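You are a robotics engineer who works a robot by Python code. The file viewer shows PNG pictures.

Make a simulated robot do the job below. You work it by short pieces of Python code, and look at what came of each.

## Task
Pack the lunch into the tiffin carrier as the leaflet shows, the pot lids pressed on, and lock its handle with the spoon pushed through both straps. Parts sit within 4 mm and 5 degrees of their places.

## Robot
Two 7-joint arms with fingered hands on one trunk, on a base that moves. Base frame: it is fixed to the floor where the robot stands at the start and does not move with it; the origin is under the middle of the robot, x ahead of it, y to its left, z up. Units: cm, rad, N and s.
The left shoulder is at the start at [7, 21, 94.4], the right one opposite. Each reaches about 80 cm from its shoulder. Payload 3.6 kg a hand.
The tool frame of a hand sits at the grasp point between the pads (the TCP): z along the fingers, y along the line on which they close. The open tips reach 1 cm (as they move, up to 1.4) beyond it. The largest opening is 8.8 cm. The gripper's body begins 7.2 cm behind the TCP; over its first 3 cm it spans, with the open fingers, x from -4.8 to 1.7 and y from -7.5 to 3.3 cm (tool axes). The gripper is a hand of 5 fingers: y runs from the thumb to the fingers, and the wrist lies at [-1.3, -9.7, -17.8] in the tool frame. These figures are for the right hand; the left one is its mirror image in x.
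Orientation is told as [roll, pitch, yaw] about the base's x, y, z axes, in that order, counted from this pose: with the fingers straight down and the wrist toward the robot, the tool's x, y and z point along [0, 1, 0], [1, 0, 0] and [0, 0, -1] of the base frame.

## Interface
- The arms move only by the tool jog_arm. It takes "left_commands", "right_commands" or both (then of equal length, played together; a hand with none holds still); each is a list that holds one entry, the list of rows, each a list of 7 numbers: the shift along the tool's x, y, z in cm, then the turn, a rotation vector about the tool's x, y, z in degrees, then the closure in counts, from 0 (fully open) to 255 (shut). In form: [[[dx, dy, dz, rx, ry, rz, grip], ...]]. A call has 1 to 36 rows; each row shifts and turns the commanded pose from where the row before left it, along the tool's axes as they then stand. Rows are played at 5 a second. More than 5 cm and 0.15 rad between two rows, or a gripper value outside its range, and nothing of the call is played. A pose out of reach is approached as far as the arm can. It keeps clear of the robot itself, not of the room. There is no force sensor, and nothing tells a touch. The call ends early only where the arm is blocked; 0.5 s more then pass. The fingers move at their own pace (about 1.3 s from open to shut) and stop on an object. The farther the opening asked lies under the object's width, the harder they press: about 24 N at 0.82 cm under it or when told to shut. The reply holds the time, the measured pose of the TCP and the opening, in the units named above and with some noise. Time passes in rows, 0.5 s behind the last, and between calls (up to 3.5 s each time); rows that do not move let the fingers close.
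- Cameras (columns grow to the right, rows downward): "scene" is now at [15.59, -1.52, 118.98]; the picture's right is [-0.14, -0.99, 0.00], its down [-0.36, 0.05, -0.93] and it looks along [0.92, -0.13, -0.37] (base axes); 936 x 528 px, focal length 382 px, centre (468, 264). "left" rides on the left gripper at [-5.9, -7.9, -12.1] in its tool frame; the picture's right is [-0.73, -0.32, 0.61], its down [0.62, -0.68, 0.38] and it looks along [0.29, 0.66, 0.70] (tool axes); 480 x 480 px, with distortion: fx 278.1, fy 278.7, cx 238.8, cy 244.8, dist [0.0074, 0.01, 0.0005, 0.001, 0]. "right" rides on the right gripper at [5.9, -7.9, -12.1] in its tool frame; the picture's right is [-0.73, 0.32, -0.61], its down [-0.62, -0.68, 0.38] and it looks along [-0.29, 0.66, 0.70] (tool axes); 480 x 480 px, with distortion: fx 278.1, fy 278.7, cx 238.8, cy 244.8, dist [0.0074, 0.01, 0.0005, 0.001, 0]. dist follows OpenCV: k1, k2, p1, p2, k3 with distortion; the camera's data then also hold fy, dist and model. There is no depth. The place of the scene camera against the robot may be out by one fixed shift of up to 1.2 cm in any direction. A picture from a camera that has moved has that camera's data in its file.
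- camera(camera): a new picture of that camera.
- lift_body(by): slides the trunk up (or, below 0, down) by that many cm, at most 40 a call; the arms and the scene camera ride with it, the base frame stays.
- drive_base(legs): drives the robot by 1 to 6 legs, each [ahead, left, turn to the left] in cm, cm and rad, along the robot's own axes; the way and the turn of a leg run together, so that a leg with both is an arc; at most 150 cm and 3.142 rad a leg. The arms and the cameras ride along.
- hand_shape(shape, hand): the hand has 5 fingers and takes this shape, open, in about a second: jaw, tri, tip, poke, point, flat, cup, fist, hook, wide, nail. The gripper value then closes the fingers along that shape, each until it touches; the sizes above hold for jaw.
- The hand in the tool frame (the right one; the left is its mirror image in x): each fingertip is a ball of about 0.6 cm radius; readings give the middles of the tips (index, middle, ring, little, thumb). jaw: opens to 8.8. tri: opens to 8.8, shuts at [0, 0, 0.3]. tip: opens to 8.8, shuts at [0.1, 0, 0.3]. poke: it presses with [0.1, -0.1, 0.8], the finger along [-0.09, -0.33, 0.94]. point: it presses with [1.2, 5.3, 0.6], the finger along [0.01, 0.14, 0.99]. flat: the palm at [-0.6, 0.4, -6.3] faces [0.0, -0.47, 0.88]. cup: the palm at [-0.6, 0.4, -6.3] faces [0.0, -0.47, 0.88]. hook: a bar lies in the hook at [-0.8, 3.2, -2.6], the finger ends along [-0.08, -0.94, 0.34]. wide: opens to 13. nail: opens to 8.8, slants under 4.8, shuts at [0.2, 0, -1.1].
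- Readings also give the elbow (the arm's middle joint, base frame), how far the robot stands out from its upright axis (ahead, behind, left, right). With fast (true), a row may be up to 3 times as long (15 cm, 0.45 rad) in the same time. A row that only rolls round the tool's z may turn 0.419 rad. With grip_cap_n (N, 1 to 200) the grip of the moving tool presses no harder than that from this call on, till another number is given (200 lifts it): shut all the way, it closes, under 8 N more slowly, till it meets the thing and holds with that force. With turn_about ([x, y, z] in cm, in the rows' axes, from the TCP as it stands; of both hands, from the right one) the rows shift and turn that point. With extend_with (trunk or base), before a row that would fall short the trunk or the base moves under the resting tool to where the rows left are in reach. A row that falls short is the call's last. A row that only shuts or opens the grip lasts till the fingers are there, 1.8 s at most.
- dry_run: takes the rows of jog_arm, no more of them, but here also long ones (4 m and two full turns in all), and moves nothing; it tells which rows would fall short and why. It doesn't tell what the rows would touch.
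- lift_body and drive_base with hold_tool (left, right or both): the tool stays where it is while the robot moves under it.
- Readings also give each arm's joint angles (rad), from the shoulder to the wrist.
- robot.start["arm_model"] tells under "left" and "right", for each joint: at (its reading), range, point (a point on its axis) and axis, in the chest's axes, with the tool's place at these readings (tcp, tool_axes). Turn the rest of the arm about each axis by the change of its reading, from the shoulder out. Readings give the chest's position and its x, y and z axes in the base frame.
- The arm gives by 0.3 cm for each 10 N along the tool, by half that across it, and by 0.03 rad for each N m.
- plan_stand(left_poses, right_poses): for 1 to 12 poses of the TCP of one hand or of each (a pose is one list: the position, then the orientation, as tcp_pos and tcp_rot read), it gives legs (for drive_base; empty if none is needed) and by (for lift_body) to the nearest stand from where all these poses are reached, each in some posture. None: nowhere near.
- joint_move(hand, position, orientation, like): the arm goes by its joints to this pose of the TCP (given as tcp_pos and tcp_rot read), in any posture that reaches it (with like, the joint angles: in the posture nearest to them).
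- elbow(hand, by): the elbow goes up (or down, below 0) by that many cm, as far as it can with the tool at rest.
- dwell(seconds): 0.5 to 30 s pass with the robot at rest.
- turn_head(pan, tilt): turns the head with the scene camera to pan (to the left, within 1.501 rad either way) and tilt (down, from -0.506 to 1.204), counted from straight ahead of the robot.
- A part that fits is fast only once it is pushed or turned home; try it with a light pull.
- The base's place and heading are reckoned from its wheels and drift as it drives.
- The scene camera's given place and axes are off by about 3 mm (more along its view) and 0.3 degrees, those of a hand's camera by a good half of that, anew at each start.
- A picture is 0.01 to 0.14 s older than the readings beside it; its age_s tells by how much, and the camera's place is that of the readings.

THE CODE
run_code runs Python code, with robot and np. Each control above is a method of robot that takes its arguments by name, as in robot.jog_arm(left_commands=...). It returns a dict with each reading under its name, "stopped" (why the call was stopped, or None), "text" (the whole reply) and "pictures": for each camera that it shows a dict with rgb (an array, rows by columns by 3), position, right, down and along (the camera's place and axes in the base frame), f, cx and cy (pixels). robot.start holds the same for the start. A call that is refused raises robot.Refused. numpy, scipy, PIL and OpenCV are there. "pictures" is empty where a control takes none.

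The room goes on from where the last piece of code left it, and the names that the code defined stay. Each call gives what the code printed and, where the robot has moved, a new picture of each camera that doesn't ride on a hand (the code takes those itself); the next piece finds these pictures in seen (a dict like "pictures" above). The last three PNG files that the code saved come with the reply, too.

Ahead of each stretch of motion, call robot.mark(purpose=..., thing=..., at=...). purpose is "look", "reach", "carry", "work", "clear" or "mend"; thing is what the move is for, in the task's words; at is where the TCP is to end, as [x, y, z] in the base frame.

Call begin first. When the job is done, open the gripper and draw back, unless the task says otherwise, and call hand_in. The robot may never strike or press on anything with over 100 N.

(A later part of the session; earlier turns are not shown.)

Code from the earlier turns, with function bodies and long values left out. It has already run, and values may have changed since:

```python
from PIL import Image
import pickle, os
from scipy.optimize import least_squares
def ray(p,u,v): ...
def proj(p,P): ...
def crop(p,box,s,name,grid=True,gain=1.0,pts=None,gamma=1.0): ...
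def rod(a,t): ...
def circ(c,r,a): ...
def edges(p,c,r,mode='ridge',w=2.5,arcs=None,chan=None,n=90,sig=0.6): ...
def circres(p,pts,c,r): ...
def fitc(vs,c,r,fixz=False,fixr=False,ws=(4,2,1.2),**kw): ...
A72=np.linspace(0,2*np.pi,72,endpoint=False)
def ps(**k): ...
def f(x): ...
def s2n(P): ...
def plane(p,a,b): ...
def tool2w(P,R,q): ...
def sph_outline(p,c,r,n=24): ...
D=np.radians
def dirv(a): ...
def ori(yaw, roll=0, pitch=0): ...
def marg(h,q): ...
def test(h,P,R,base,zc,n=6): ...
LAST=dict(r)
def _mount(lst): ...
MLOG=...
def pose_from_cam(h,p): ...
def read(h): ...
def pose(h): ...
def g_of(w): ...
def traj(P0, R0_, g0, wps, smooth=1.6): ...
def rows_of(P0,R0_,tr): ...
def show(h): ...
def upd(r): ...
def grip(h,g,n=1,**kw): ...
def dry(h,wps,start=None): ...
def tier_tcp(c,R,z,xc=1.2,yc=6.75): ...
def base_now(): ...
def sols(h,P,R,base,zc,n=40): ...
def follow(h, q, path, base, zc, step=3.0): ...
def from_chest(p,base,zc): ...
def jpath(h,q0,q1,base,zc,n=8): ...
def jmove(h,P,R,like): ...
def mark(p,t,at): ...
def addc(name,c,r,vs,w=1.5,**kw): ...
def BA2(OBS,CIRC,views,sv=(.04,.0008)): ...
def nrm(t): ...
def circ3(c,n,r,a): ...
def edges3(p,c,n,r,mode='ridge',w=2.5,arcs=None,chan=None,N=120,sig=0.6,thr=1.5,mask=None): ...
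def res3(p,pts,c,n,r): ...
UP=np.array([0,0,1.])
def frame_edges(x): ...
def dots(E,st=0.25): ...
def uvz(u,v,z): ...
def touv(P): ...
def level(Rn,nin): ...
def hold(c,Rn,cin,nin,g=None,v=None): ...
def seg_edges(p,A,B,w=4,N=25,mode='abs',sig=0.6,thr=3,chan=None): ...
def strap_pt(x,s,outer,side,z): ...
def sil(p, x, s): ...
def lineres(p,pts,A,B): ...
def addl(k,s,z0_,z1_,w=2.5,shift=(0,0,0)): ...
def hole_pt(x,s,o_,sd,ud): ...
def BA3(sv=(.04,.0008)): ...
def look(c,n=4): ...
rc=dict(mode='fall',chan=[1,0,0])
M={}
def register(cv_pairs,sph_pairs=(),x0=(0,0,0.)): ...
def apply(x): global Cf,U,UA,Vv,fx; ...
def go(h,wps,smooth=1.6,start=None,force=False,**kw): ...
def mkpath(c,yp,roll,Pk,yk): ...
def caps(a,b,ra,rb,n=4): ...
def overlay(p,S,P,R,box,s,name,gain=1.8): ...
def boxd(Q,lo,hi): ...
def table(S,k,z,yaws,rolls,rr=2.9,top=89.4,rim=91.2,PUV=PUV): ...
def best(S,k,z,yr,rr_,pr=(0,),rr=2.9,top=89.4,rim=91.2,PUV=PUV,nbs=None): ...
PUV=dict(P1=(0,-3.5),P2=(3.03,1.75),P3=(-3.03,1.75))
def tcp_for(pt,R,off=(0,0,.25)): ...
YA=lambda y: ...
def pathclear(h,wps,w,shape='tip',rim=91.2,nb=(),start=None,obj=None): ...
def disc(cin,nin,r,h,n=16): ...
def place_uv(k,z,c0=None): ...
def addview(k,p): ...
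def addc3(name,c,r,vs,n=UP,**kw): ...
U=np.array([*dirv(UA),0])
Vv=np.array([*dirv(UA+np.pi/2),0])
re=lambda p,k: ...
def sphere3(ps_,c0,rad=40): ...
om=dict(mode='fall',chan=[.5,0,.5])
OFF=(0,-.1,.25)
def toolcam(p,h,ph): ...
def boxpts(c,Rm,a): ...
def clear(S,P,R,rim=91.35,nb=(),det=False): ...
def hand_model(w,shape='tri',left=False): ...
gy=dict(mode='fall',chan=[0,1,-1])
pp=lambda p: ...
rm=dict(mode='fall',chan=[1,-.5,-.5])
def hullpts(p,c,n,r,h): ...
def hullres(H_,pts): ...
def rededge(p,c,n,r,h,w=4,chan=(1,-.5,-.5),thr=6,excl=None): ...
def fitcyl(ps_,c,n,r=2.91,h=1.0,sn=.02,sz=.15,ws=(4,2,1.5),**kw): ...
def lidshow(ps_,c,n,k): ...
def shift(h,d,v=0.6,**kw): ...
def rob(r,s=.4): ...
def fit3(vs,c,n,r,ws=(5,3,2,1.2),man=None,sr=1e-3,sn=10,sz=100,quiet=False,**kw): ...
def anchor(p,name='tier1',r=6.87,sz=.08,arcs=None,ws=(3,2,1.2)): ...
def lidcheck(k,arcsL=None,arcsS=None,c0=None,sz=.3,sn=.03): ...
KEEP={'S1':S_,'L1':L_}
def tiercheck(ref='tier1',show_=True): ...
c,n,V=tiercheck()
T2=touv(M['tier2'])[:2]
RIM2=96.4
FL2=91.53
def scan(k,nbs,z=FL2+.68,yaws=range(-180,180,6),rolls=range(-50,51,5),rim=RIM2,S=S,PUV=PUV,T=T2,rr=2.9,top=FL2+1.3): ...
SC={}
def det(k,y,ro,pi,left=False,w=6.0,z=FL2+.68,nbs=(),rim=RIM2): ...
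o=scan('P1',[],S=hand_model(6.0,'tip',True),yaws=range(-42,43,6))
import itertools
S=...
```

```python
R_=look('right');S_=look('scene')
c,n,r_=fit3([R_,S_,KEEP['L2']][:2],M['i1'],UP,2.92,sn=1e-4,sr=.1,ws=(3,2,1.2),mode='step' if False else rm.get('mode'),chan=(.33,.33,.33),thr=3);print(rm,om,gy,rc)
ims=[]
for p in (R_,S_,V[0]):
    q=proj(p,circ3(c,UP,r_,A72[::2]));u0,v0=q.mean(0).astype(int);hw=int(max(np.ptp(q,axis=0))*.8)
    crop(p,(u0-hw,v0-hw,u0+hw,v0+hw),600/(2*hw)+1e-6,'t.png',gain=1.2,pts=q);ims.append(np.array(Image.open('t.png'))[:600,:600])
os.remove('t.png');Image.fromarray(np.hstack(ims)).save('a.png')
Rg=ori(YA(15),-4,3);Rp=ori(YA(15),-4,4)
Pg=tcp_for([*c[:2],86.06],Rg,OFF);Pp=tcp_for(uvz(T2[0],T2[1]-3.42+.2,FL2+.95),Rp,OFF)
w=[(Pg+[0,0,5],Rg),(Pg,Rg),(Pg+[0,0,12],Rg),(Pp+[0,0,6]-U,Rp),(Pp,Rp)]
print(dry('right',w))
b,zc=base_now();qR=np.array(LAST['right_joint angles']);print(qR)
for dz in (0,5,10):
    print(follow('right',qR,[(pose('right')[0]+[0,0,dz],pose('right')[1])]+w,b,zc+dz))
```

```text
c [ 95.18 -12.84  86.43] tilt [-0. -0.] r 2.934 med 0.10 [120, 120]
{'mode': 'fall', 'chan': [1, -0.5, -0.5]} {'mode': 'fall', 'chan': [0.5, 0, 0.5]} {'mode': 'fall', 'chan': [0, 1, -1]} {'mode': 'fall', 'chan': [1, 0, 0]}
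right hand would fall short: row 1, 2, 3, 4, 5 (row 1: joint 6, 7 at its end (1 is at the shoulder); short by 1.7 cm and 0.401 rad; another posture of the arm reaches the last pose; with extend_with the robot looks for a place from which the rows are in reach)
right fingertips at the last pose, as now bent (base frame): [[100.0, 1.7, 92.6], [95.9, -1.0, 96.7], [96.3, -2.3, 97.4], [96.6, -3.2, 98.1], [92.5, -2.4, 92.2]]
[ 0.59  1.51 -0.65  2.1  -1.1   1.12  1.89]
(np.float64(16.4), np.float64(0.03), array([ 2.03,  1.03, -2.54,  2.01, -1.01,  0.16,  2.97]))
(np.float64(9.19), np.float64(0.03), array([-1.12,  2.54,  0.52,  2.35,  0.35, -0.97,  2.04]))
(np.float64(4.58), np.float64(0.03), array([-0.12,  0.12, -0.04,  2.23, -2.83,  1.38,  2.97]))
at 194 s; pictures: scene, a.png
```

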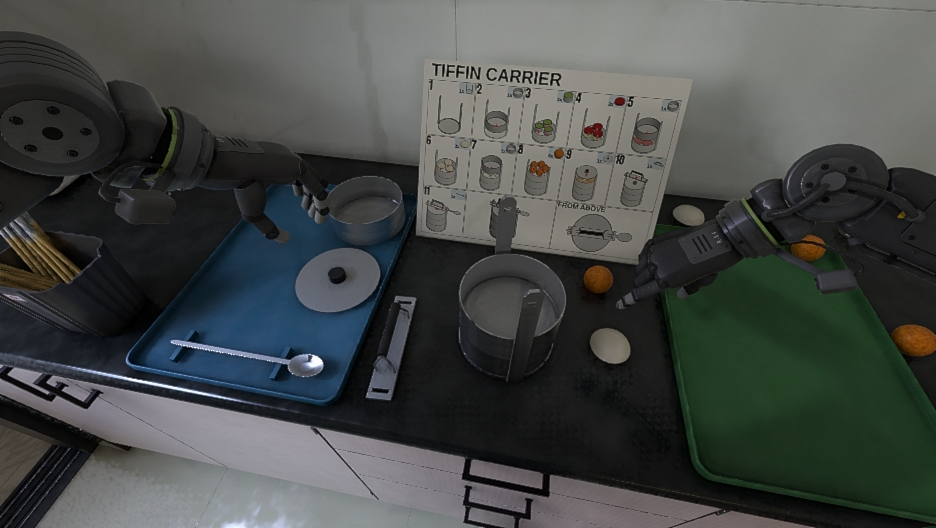

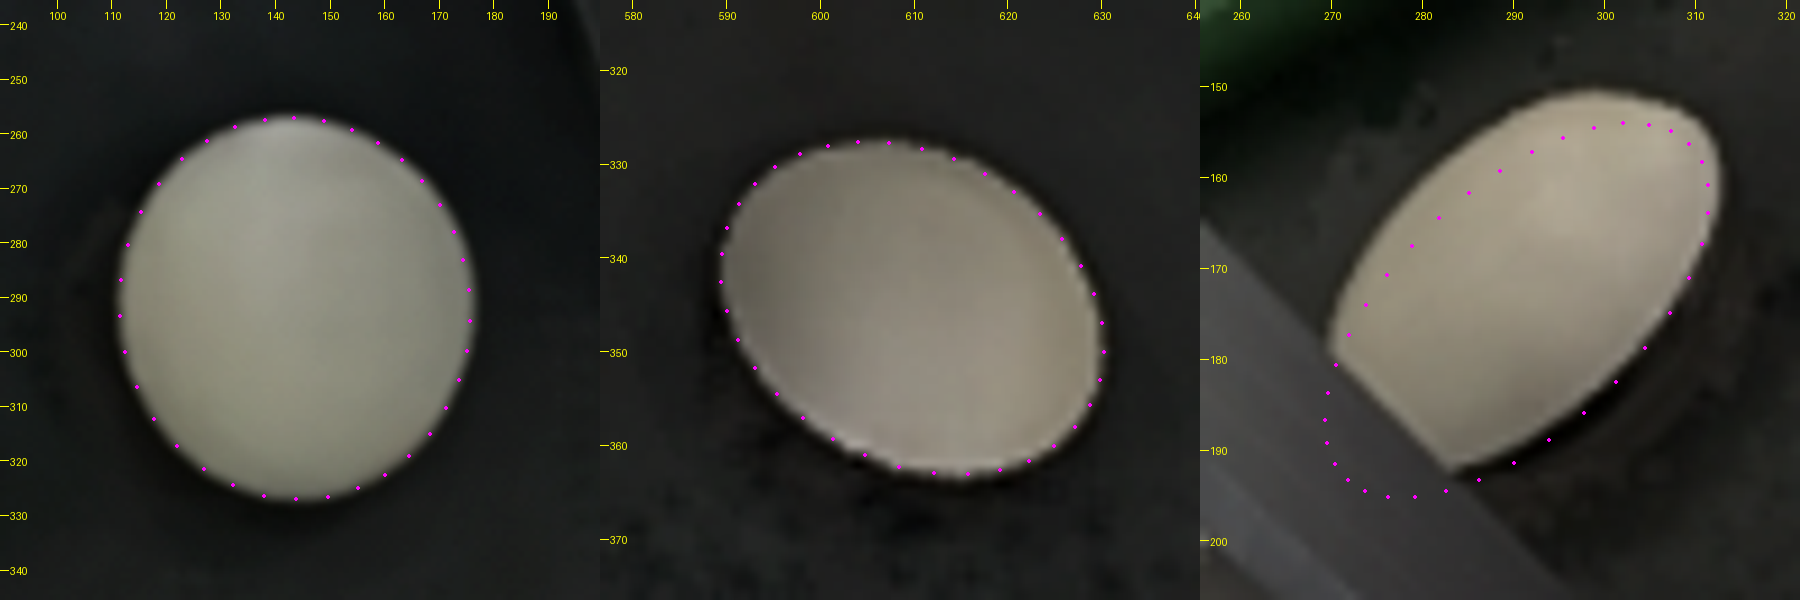

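```python
M['i1']=c.copy()
Rg=ori(YA(100),-20);Rp=ori(YA(117),-20)
Pg=tcp_for([*c[:2],86.08],Rg,OFF);Pp=tcp_for(uvz(*(T2+PUV['P2']),FL2+.72),Rp,OFF)
w=[(Pg+[0,0,5],Rg),(Pg,Rg),(Pg+[0,-1,13],Rg),(uvz(0,-2,99.5),Rp),(Pp+[0,0,6],Rp),(Pp,Rp)]
print(dry('right',w))
print(follow('right',qR,[pose('right')]+w,b,zc))
Rp1=ori(YA(15),-4,4);Pp1=tcp_for(uvz(T2[0],T2[1]-3.42+.2,FL2+.95),Rp1,OFF)
for z_ in (112,118,124,128):
  for hd in (.268,.5):
    ss=sols('right',Pp1,Rp1,(b[0],b[1],hd),z_,n=30);ss.sort(key=lambda q:-marg('right',q))
    print(z_,hd,len(ss),[(round(marg('right',q),2),np.round(q,1).tolist()) for q in ss[:2]])
```

```text
every row is in reach
right fingertips at the last pose, as now bent (base frame): [[95.3, 8.5, 92.1], [97.6, 4.4, 96.5], [98.6, 5.0, 97.5], [99.2, 5.4, 98.4], [100.7, 2.0, 92.3]]
(np.float64(0.01), np.float64(0.06), array([ 0.91,  0.82, -0.99,  1.91, -1.51,  1.2 ,  1.9 ]))
112 0.268 12 [(np.float64(0.06), [2.2, 0.8, -2.3, 2.5, -2.3, 1.0, -1.5]), (np.float64(0.06), [2.2, 0.8, -2.4, 2.5, 0.8, -1.0, 1.6])]
112 0.5 0 []
118 0.268 7 [(np.float64(0.1), [2.0, 0.8, -2.4, 2.4, 0.6, -1.1, 1.7]), (np.float64(0.1), [1.8, 0.9, -2.2, 2.4, 0.6, -1.1, 1.6])]
118 0.5 0 []
124 0.268 7 [(np.float64(0.19), [1.8, 0.8, -2.4, 2.3, 0.4, -1.1, 1.8]), (np.float64(0.19), [1.3, 1.0, -1.9, 2.3, 0.4, -1.2, 1.4])]
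124 0.5 11 [(np.float64(0.04), [1.8, 1.2, -2.4, 2.5, 0.2, -1.2, 1.7]), (np.float64(0.04), [1.3, 1.3, -1.9, 2.5, 0.3, -1.2, 1.5])]
128 0.268 9 [(np.float64(0.14), [1.7, 0.7, -2.4, 2.2, 0.2, -1.1, 1.9]), (np.float64(0.13), [0.4, 0.9, -1.0, 2.2, 0.2, -1.3, 0.9])]
128 0.5 9 [(np.float64(0.13), [1.0, 1.2, -1.7, 2.4, 0.1, -1.2, 1.5]), (np.float64(0.13), [1.4, 1.2, -2.1, 2.4, 0.1, -1.2, 1.7])]
at 194 s; pictures: scene
```

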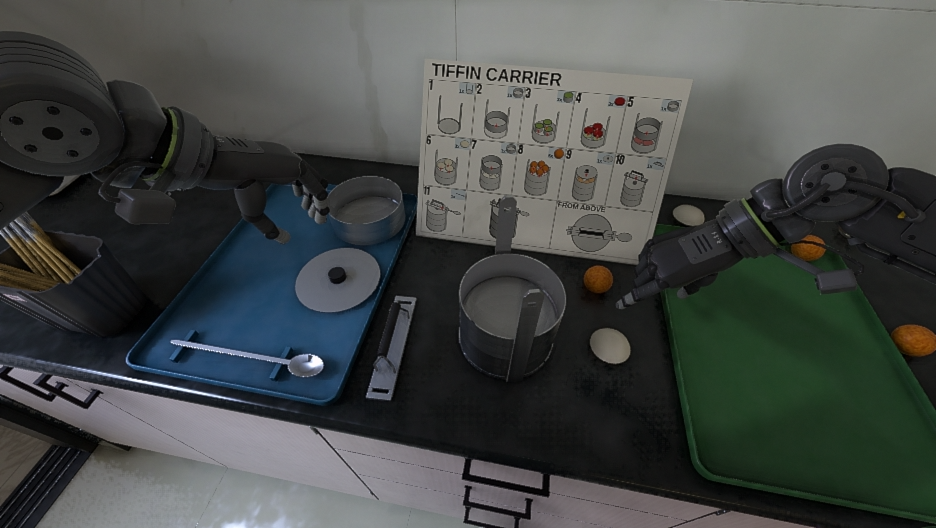

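```python
mark('reach','first idli',Pg)
w=[(Pg+[0,0,3.5],Rg,None,3),(Pg+[0,0,1.2],Rg,None,1.5),(Pg,Rg,None,.8)]
pathclear('right',w,7.2,'tip',RIM2)
go('right',w)
R_=look('right');S_=look('scene');P,R=pose('right')
WH=dict(mode='fall',chan=(.33,.33,.33),thr=3)
c,n,r_=fit3([R_,S_],M['i1'],UP,2.93,sn=1e-4,sz=.03,ws=(3,2,1.2),**WH);print(R.T@(c-P))
def vshow(ps_,c,n,r,name='a.png',gain=1.3,extra=None,k=.9,sz=600):
    ims=[]
    for p in ps_:
        q=proj(p,circ3(c,n,r,A72[::2]));u0,v0=q.mean(0).astype(int);hw=int(max(np.ptp(q,axis=0))*k)
        if extra is not None:q=np.vstack([q,proj(p,extra)])
        crop(p,(u0-hw,v0-hw,u0+hw,v0+hw),sz/(2*hw)+1e-6,'t.png',gain=gain,pts=q);ims.append(np.array(Image.open('t.png'))[:sz,:sz])
    os.remove('t.png');Image.fromarray(np.hstack(ims)).save(name)
vshow((R_,S_),c,n,2.93)
```

```text
clear [6.  5.3 4.6 4.1 4.1 4.1 4.1 4.1] {'wall': (4.06, [0.1, 4.2, 0.3]), 'near': (8.91, [0.4, 4.4, -1.0]), 'far': (14.37, [-4.0, 1.4, -4.2])}
rows 8 err [ 0.04  0.04 -0.01] [-0.2   0.02  0.23]
right t 196.0 P [ 95.1  -12.74  86.3 ] rpy [-19.9    0.18 113.39] w 7.26 q [0.387, 1.436, -0.799, 2.108, -1.312, 0.763, 1.656] stop None
c [ 95.16 -12.76  86.46] tilt [0. 0.] r 2.930 med 0.25 [62, 64]
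[-0.1  -0.04 -0.13]
at 196 s; pictures: scene, a.png
```

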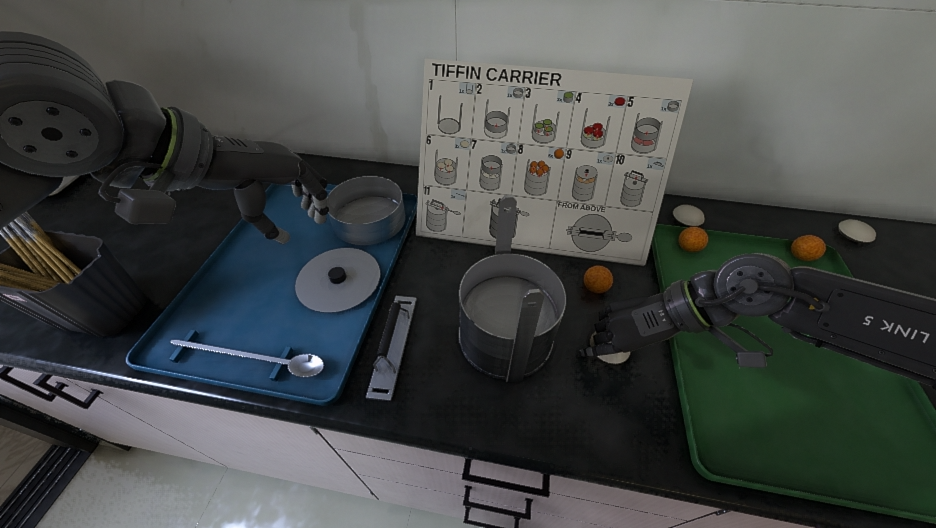

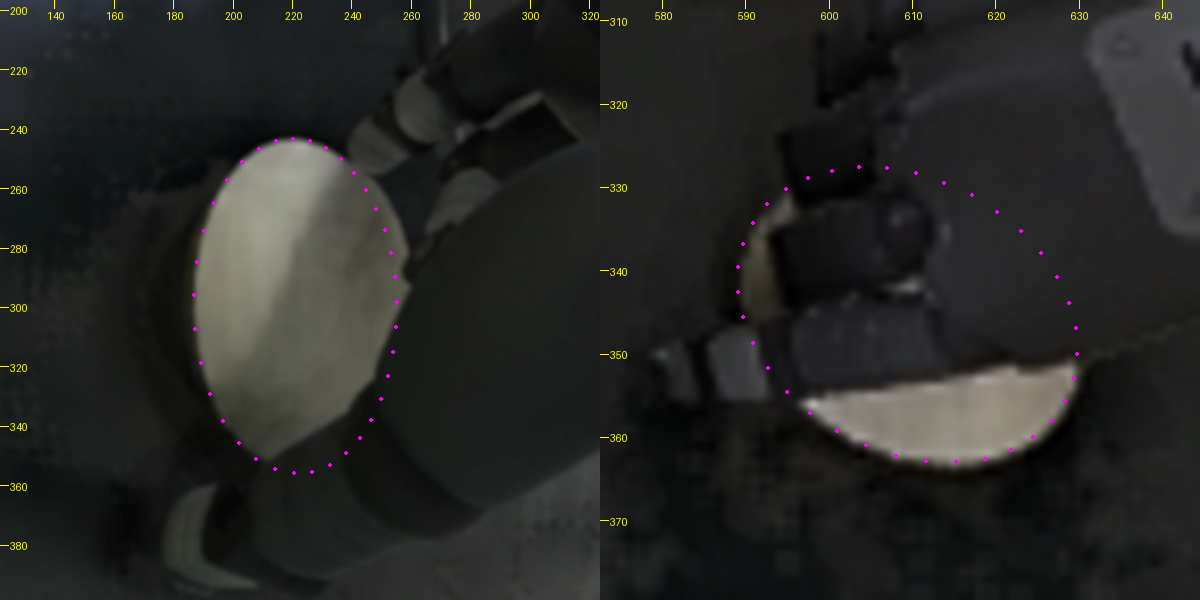

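```python
grip('right',255,grip_cap_n=6)
R0=look('right');P,R=pose('right')
c,n,r_=fit3([R0],M['i1'],UP,2.93,sn=1e-4,sz=.03,ws=(4,3,2,1.2),**WH);cin=R.T@(c-P);nin=R.T@UP;print(cin)
vshow((R_,R0),c,n,2.93)
```

```text
w 4.94 [[0.02, 3.13, 0.33], [-0.7, -0.31, -4.61], [-2.11, -0.64, -5.05], [-2.96, -0.69, -5.59], [-0.02, -2.91, 0.23]] None
c [ 95.14 -12.59  86.42] tilt [-0.  0.] r 2.930 med 0.35 [48]
[-0.15  0.15 -0.09]
at 198 s; pictures: scene, a.png
```

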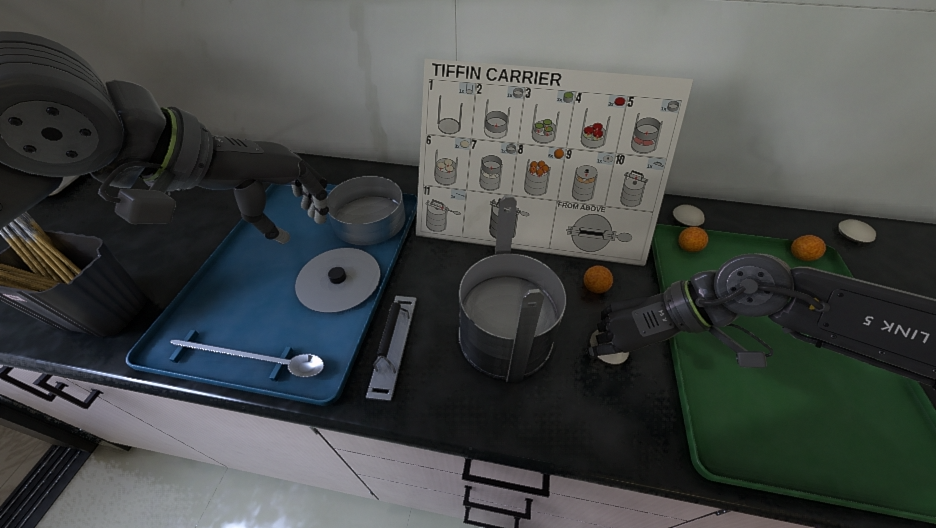

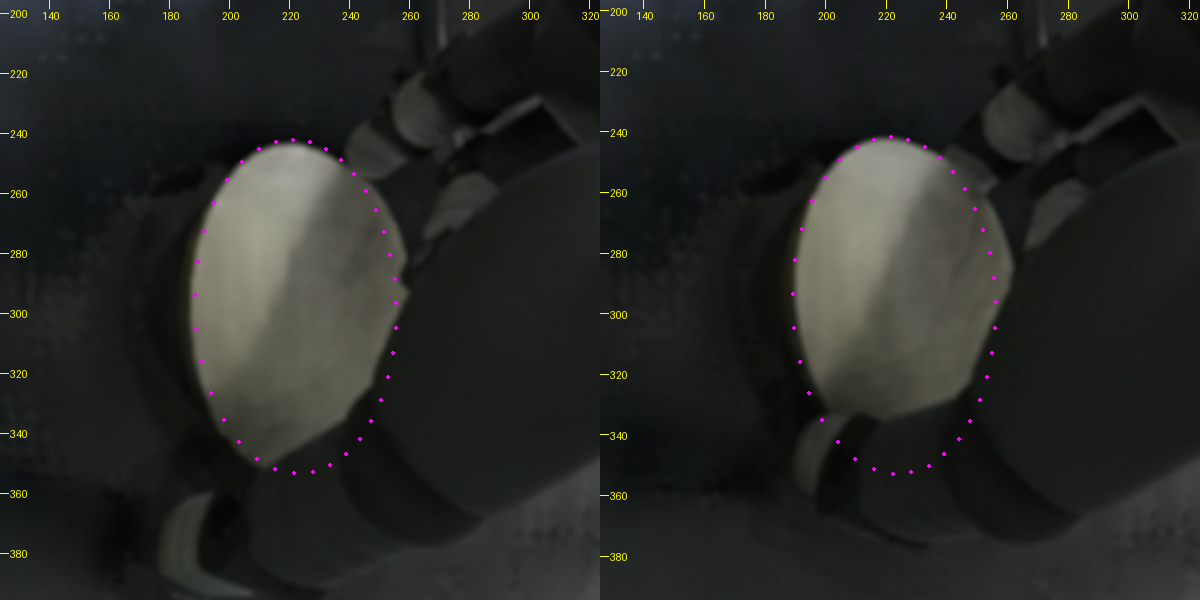

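```python
def ipl(k,dz=0,inward=0): 
    p_=np.array(PUV[k]);return uvz(*(T2+p_*(1-inward/3.5)),FL2+1.05+dz)
w=[(P+[0,-.3,3],R,None,1.5),(P+[0,-.5,12.3],R,None,3.5),hold(uvz(.8,-4,99.3),Rp,cin,nin,None,3),hold(ipl('P2',6,.9),Rp,cin,nin,None,2.5),hold(ipl('P2',1.0,.25),Rp,cin,nin,None,1.5)]
ob=disc(cin+nin*.5,nin,2.93,1.2)
pathclear('right',w,5.,'tip',RIM2,obj=ob)
mark('carry','first idli',w[-1][0])
go('right',w)
def icheck(k,sn=.05,use=(0,1,2)):
    P,R=pose('right');aL=anchor(look('left'),'tier2');aS=anchor(look('scene'),'tier2');R_=look('right');ck=P+R@cin
    tg=ipl(k);print('\nkin',touv(ck)-touv(tg))
    ps_=(aL,aS,R_)
    c,n,_=fit3([ps_[i] for i in use],ck,R@nin,2.93,sn=sn,sz=.2,ws=(3,2,1.2),**WH);print('seen',touv(c)-touv(tg),R.T@(c-P))
    vshow(ps_,c,n,2.93,gain=1.5);return c,n,ps_
c,n,V=icheck('P2')
```

```text
clear [4.9 5.1 5.3 5.4 5.3 4.3 2.2 1.7 2.1 1.8 2.2 1.7 1.  0.8 0.6 0.6] {'wall': (0.58, [-3.1, 0.1, 0.4]), 'near': (5.26, [0.4, 1.8, -6.8]), 'far': (1.78, [-2.3, -1.9, 0.2])}
rows 16 err [-0.16  0.01 -0.  ] [-0.07 -0.14  0.13]
right t 201.8 P [97.71  4.57 93.44] rpy [-19.96   0.32 130.29] w 4.17 q [0.99, 0.866, -1.056, 1.941, -1.466, 1.166, 1.915] stop None
anchor [ 0.05 -0.13 -0.01] anchor [ 0.07  0.   -0.03] 
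kin [-0.37 -0.08  1.  ]
c [97.82  4.72 93.64] tilt [-0.84 -0.55] r 2.930 med 0.33 [17, 27, 29]
seen [-0.26 -0.15  1.06] [-0.24  0.04 -0.12]
at 202 s; pictures: scene, a.png
```

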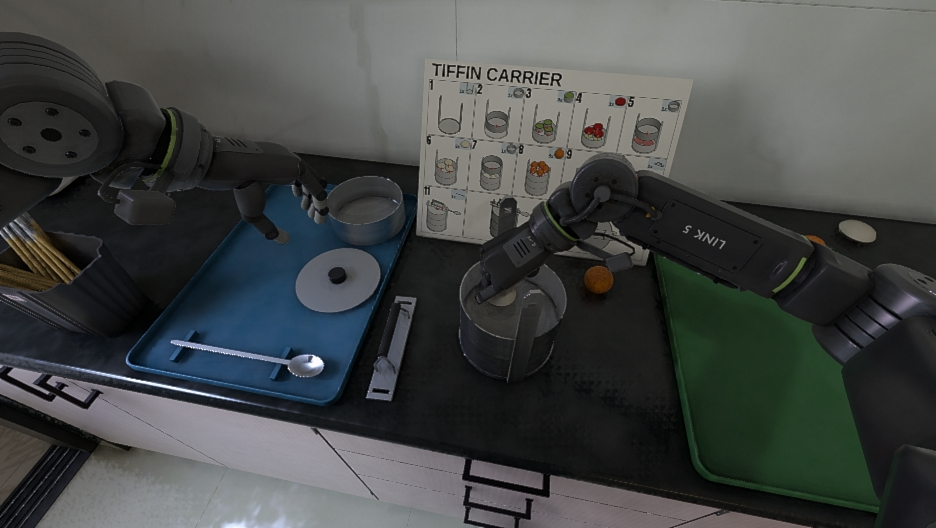

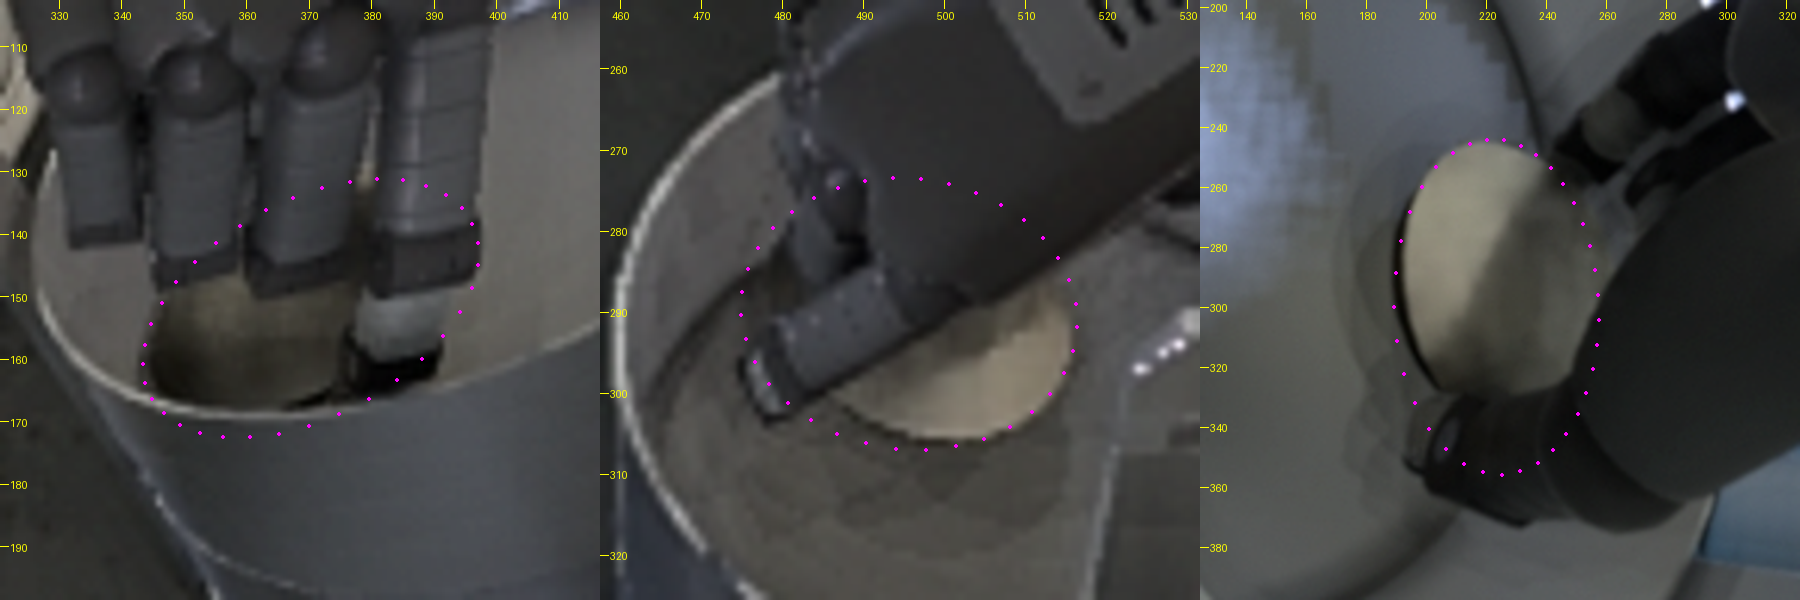

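```python
print(LAST['right_fingertips'])
aL,aS,R_=V;P,R=pose('right')
crop(R_,(160,210,300,380),5,'b.png',gain=2.0,gamma=.8)
crop(aS,(465,260,530,320),12,'c.png',gain=2.0,gamma=.8)
for n0 in (R@nin, rod(R[:,0],D(15))@R@nin, rod(R[:,0],D(-15))@R@nin):
    c,n,_=fit3([aS,R_],P+R@cin+[0,0,.4],n0,2.93,sn=.3,sz=.5,ws=(4,3,2,1.2),**WH);print('seen',touv(c)-touv(ipl('P2')),R.T@(c-P),R.T@n)
vshow(V,c,n,2.93,gain=1.5)
```

```text
[[-0.02, 2.74, 0.36], [-0.71, -0.19, -4.9], [-2.13, -0.45, -5.45], [-3.11, -0.56, -5.88], [-0.02, -2.59, 0.22]]
c [97.79  4.86 93.84] tilt [-11.12  -0.01] r 2.930 med 0.21 [36, 46]
seen [-0.26 -0.01  1.26] [-0.36  0.17 -0.29] [-0.2   0.12 -0.97]
c [97.82  4.82 93.59] tilt [-5.95  3.68] r 2.930 med 0.28 [34, 40]
seen [-0.24 -0.05  1.01] [-0.27  0.11 -0.05] [-0.3   0.11 -0.95]
c [97.7   4.7  94.06] tilt [  4.6  -15.98] r 2.930 med 0.14 [57, 19]
seen [-0.38 -0.14  1.48] [-0.28  0.1  -0.55] [-0.22 -0.26 -0.94]
at 202 s; pictures: b.png, c.png, a.png
```

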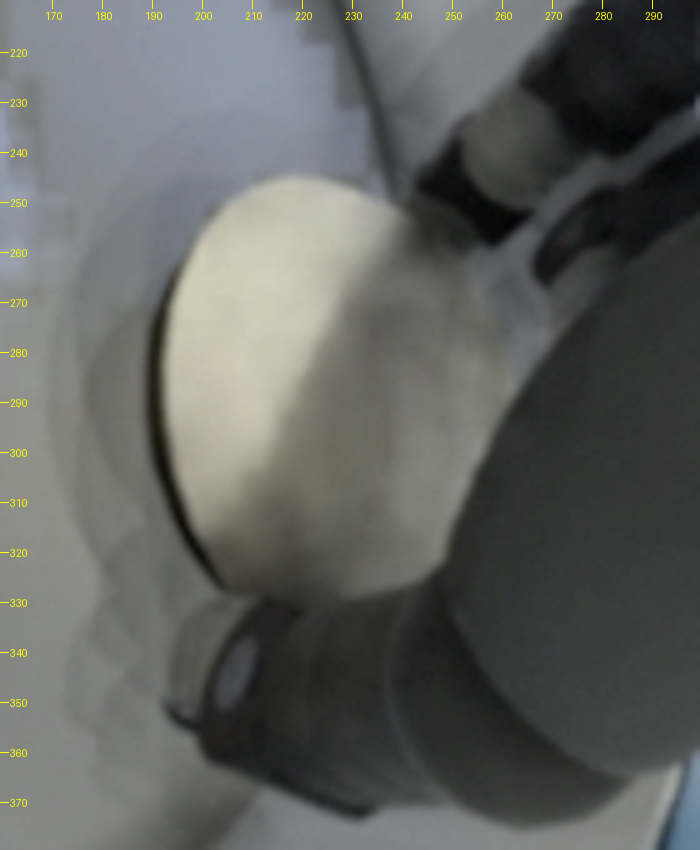

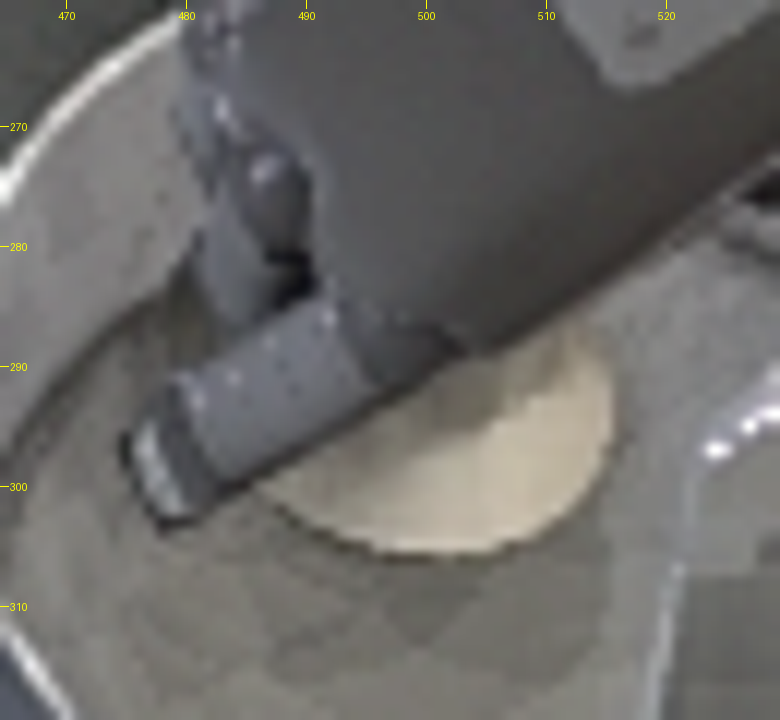

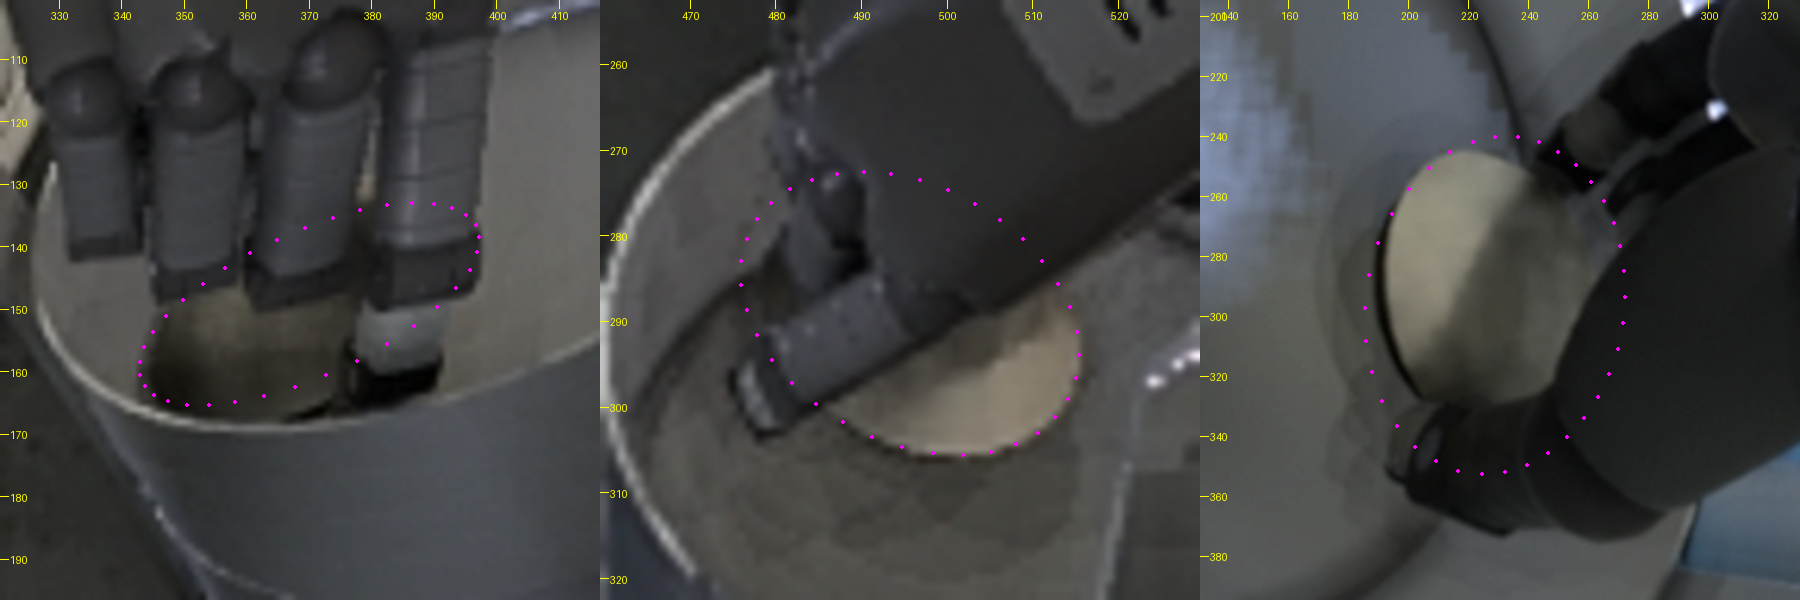

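```python
def ellres(p,q,c,n,a=2.93,b=1.05):
    # signed distance (cm) of each pixel ray from the ellipsoid's outline
    out=[];A=np.eye(3)/a+np.outer(n,n)*(1/b-1/a)
    for u,v in q:
        o,d=ray(p,u,v);o2=A@(o-c);d2=A@d;d2/=np.linalg.norm(d2);m=o2-d2*(o2@d2);L=np.linalg.norm(m)
        out.append((L-1)/np.linalg.norm(A@m/L))
    return np.array(out)
def ellout(p,c,n,a=2.93,b=1.05):
    A=np.eye(3)/a+np.outer(n,n)*(1/b-1/a);o2=A@(p['position']-c);L=np.linalg.norm(o2)
    d=o2/L;e1=np.cross(d,[.3,.5,.1]);e1/=np.linalg.norm(e1);e2=np.cross(d,e1)
    X=d/L+np.sqrt(1-1/L**2)*(np.outer(np.cos(A72),e1)+np.outer(np.sin(A72),e2));return c+X@np.linalg.inv(A).T
def ellfit(man,c,n,sz=.5,sn=.5,a=2.93,b=1.05):
    x0=np.r_[c,n[:2]/n[2]]
    f=lambda x:np.concatenate([ellres(p,q,x[:3],nrm(x[3:]),a,b)/.05 for p,q in man]+[[(x[2]-x0[2])/sz],(x[3:]-x0[3:])/sn])
    s=least_squares(f,x0,loss='soft_l1');x=s.x;print('ell',x[:3],np.degrees(np.arctan(x[3:])),'med %.3f'%(.05*np.median(abs(s.fun))));return x[:3],nrm(x[3:])
def eshow(ps_,c,n,name='a.png',gain=1.5,a=2.93,b=1.05,sz=600):
    ims=[]
    for p in ps_:
        q=proj(p,ellout(p,c,n,a,b)[::2]);u0,v0=q.mean(0).astype(int);hw=int(max(np.ptp(q,axis=0))*.9)
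        crop(p,(u0-hw,v0-hw,u0+hw,v0+hw),sz/(2*hw)+1e-6,'t.png',gain=gain,pts=q);ims.append(np.array(Image.open('t.png'))[:sz,:sz])
    os.remove('t.png');Image.fromarray(np.hstack(ims)).save(name)
man=[(R_,[(218,244.5),(207,248),(199,257),(192,270),(189,287),(191,303),(196,317),(203,327),(230,247),(240,251),(256,268),(261,283)]),
     (aS,[(487,300.3),(492,303.4),(498,305.5),(504,305.7),(510,303.3),(514,299),(515.6,294),(514.5,289.5)]),
     (aL,[(344.3,158),(346,152),(346,164),(379,131.5)])]
c,n=ellfit(man,P+R@cin,UP);print(touv(c)-touv(ipl('P2')),R.T@(c-P),R.T@n)
eshow(V,c,n)
```

```text
ell [97.79  4.79 93.66] [ 2.35 -0.9 ] med 0.077
[-0.27 -0.07  1.08] [-0.26  0.11 -0.13] [-0.36 -0.04 -0.93]
at 202 s; pictures: a.png
```

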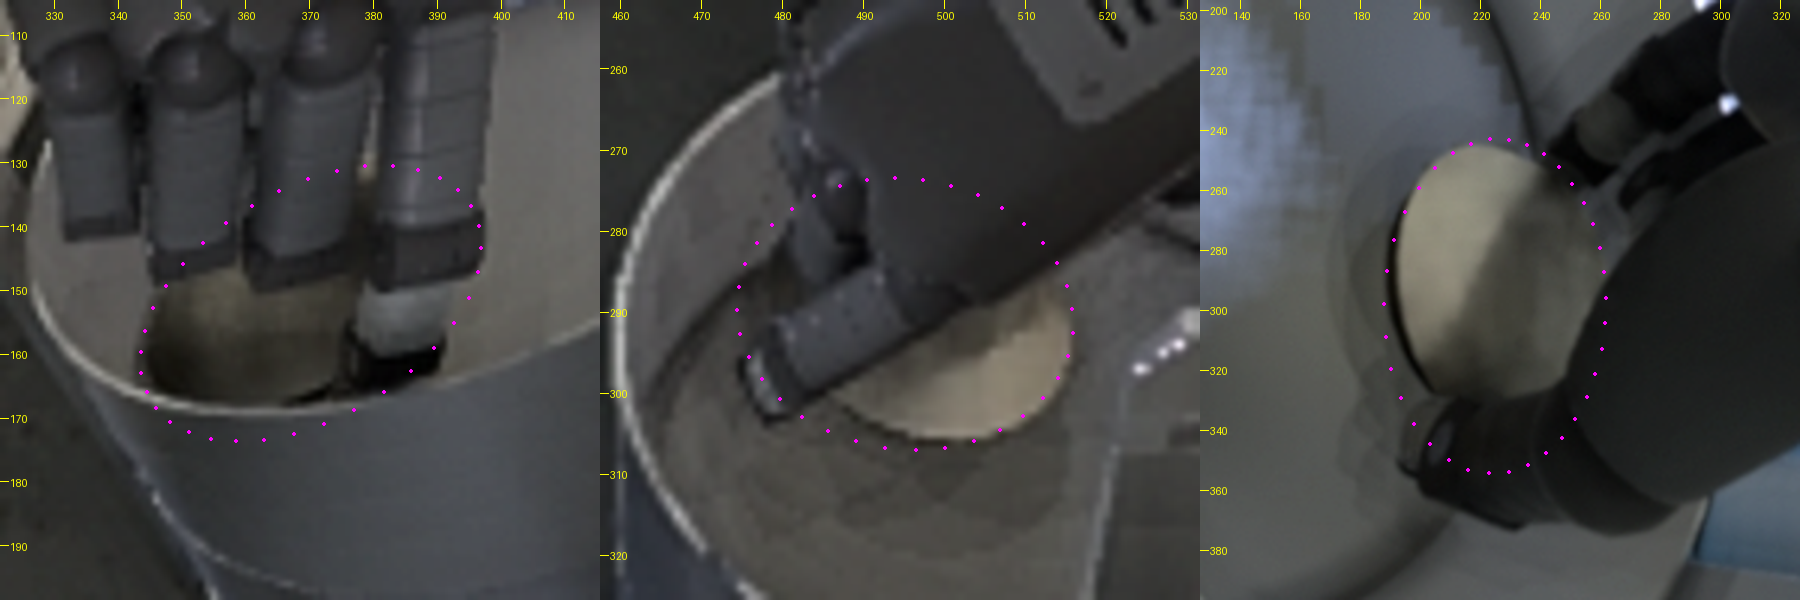

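```python
for a_ in (-35,-20,20,35):
    c,n=ellfit(man,P+R@cin,rod(R[:,0],D(a_))@UP,sn=2,sz=1);print(a_,touv(c)-touv(ipl('P2')),R.T@(c-P),R.T@n)
def gres(p,q,c,A):
    out=[]
    for u,v in q:
        o,d=ray(p,u,v);o2=A@(o-c);d2=A@d;d2/=np.linalg.norm(d2);m=o2-d2*(o2@d2);L=np.linalg.norm(m);out.append((L-1)/np.linalg.norm(A.T@m/L))
    return np.array(out)
def mkA(x):
    n=nrm(x[3:5]);ey=R[:,1]-n*(n@R[:,1]);ey/=np.linalg.norm(ey);ex=np.cross(ey,n);return np.outer(ex,ex)/x[5]+np.outer(ey,ey)/x[6]+np.outer(n,n)/x[7]
x0=np.r_[P+R@cin,0,0,2.93,2.6,1.05]
s=least_squares(lambda x:np.concatenate([gres(p,q,x[:3],mkA(x))/.05 for p,q in man]+[[(x[7]-1.05)/.2,(x[5]-2.93)/.2],x[3:5]/.3]),x0,loss='soft_l1');print(s.x,np.median(abs(s.fun))*.05,touv(s.x[:3])-touv(ipl('P2')))
R2_=look('right');crop(R2_,(160,210,300,380),5,'b.png',gain=2.0,gamma=.8);crop(R0,(160,210,300,380),5,'c.png',gain=2.0,gamma=.8)
```

```text
ell [97.79  4.79 93.66] [ 2.36 -0.9 ] med 0.077
-35 [-0.27 -0.07  1.08] [-0.26  0.11 -0.13] [-0.36 -0.04 -0.93]
ell [97.79  4.79 93.66] [ 2.36 -0.9 ] med 0.077
-20 [-0.27 -0.07  1.08] [-0.26  0.11 -0.13] [-0.36 -0.04 -0.93]
ell [97.79  4.79 93.66] [ 2.35 -0.9 ] med 0.077
20 [-0.27 -0.07  1.08] [-0.26  0.11 -0.13] [-0.36 -0.04 -0.93]
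ell [97.79  4.79 93.66] [ 2.35 -0.9 ] med 0.077
35 [-0.27 -0.07  1.08] [-0.26  0.11 -0.13] [-0.36 -0.04 -0.93]
[97.69  4.57 93.98  0.01 -0.13  2.91  2.43  0.75] 0.021908652481678975 [-0.42 -0.26  1.4 ]
at 202 s; pictures: b.png, c.png
```

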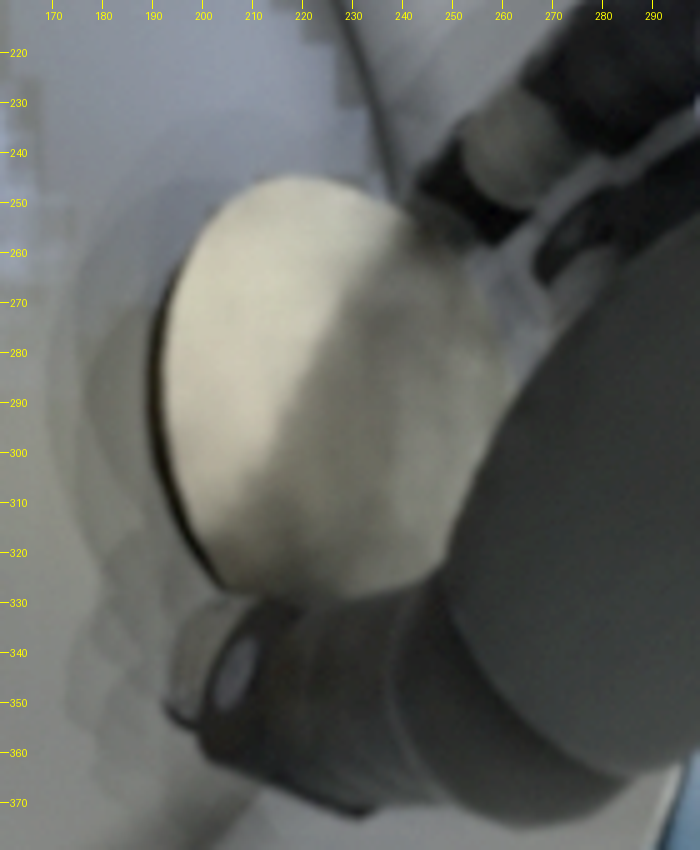

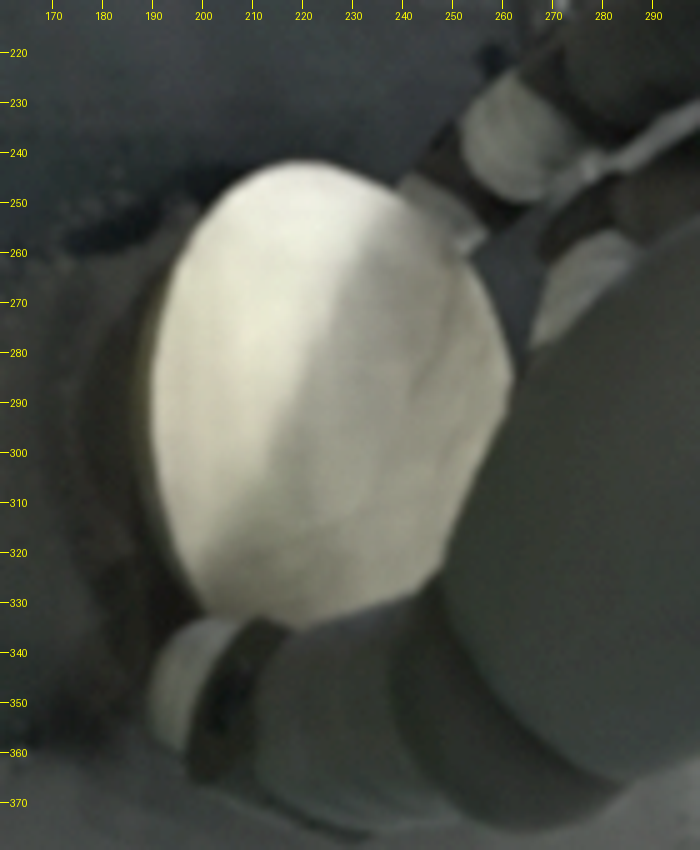

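```python
d=0.34*U+0.15*Vv+[0,0,-1.0]
mark('carry','first idli',P+d)
go('right',[(P+d*[1,1,.5],R,None,.6),(P+d,R,None,.5)],start=(P,R),smooth=1.2)
mark('clear','first idli',P+d+[0,0,6])
grip('right',g_of(6.2))
P,R=pose('right')
aL=anchor(look('left'),'tier2');aS=anchor(look('scene'),'tier2');R_=look('right');V=(aL,aS,R_)
c,n,_=fit3(V,ipl('P2'),UP,2.93,sn=.02,sz=.1,ws=(3,2,1.2),**WH);print('seen',touv(c)-touv(ipl('P2')),R.T@(c-P))
eshow(V,c,n)
```

```text
rows 4 err [-0.09  0.15  0.06] [-0.07 -0.01  0.02]
right t 203.0 P [97.92  4.94 92.5 ] rpy [-19.92   0.38 130.31] w 4.17 q [0.977, 0.852, -1.066, 1.916, -1.478, 1.155, 1.897] stop None
w 6.17 [[-0.02, 3.72, 0.32], [-0.69, -0.37, -4.04], [-2.07, -0.65, -4.7], [-2.98, -0.7, -5.23], [-0.01, -3.85, 0.18]] None
anchor [ 0.05 -0.15 -0.02] anchor [ 0.07 -0.01 -0.03] c [97.88  5.04 92.71] tilt [-0.04  0.97] r 2.930 med 0.16 [4, 36, 44]
seen [-0.13  0.16  0.13] [-0.11  0.1  -0.18]
at 205 s; pictures: scene, a.png
```

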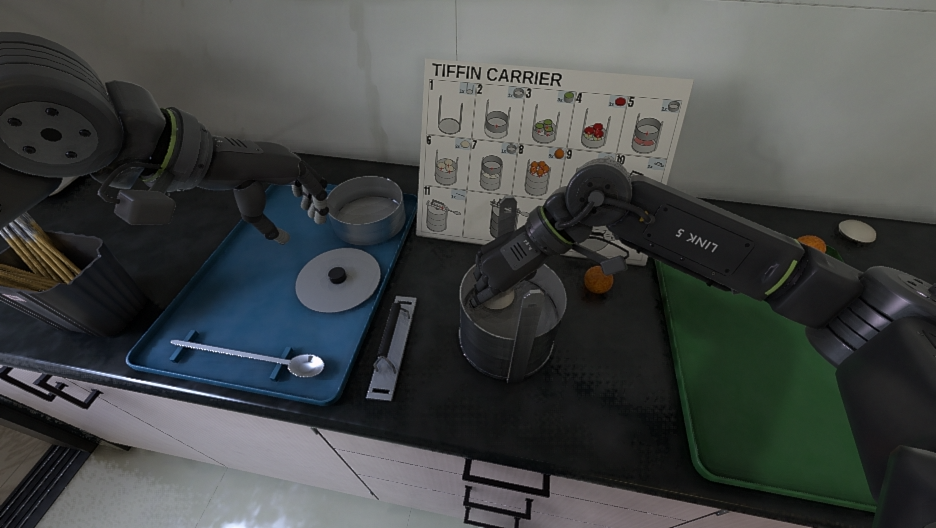

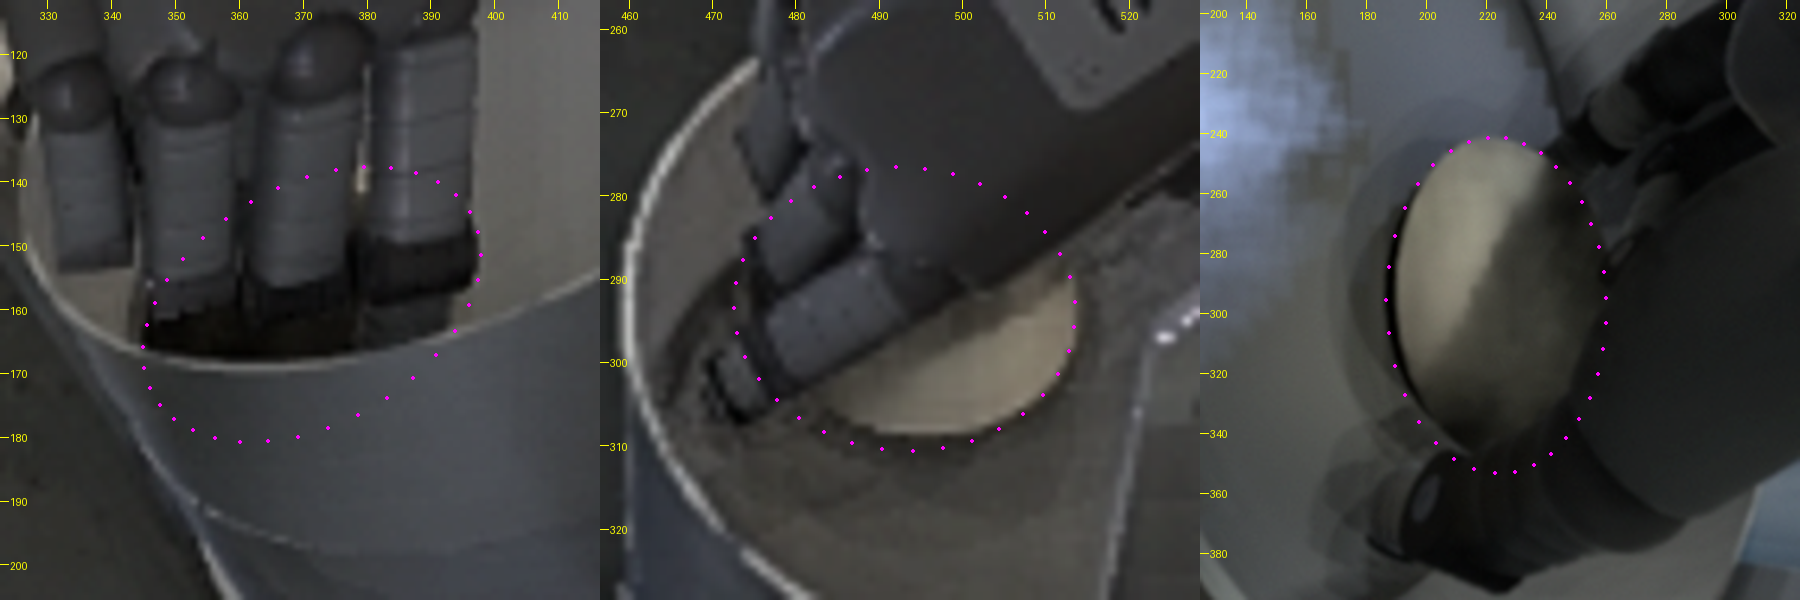

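```python
S_=V[1]
crop(seen['scene'] if False else KEEP['S1'],(630,170,936,290),5,'b.png',gain=2.0,gamma=.8)
for p in MLOG['right'][-1:]:pass
crop(S_,(630,170,936,290),5,'c.png',gain=2.0,gamma=.8)
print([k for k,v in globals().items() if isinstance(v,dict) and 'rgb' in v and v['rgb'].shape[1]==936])
```

```text
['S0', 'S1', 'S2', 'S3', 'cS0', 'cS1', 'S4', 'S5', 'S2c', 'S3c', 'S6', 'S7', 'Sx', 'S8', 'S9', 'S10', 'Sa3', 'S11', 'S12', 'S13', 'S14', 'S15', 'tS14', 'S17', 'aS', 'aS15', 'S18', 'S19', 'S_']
at 205 s; pictures: b.png, c.png
```

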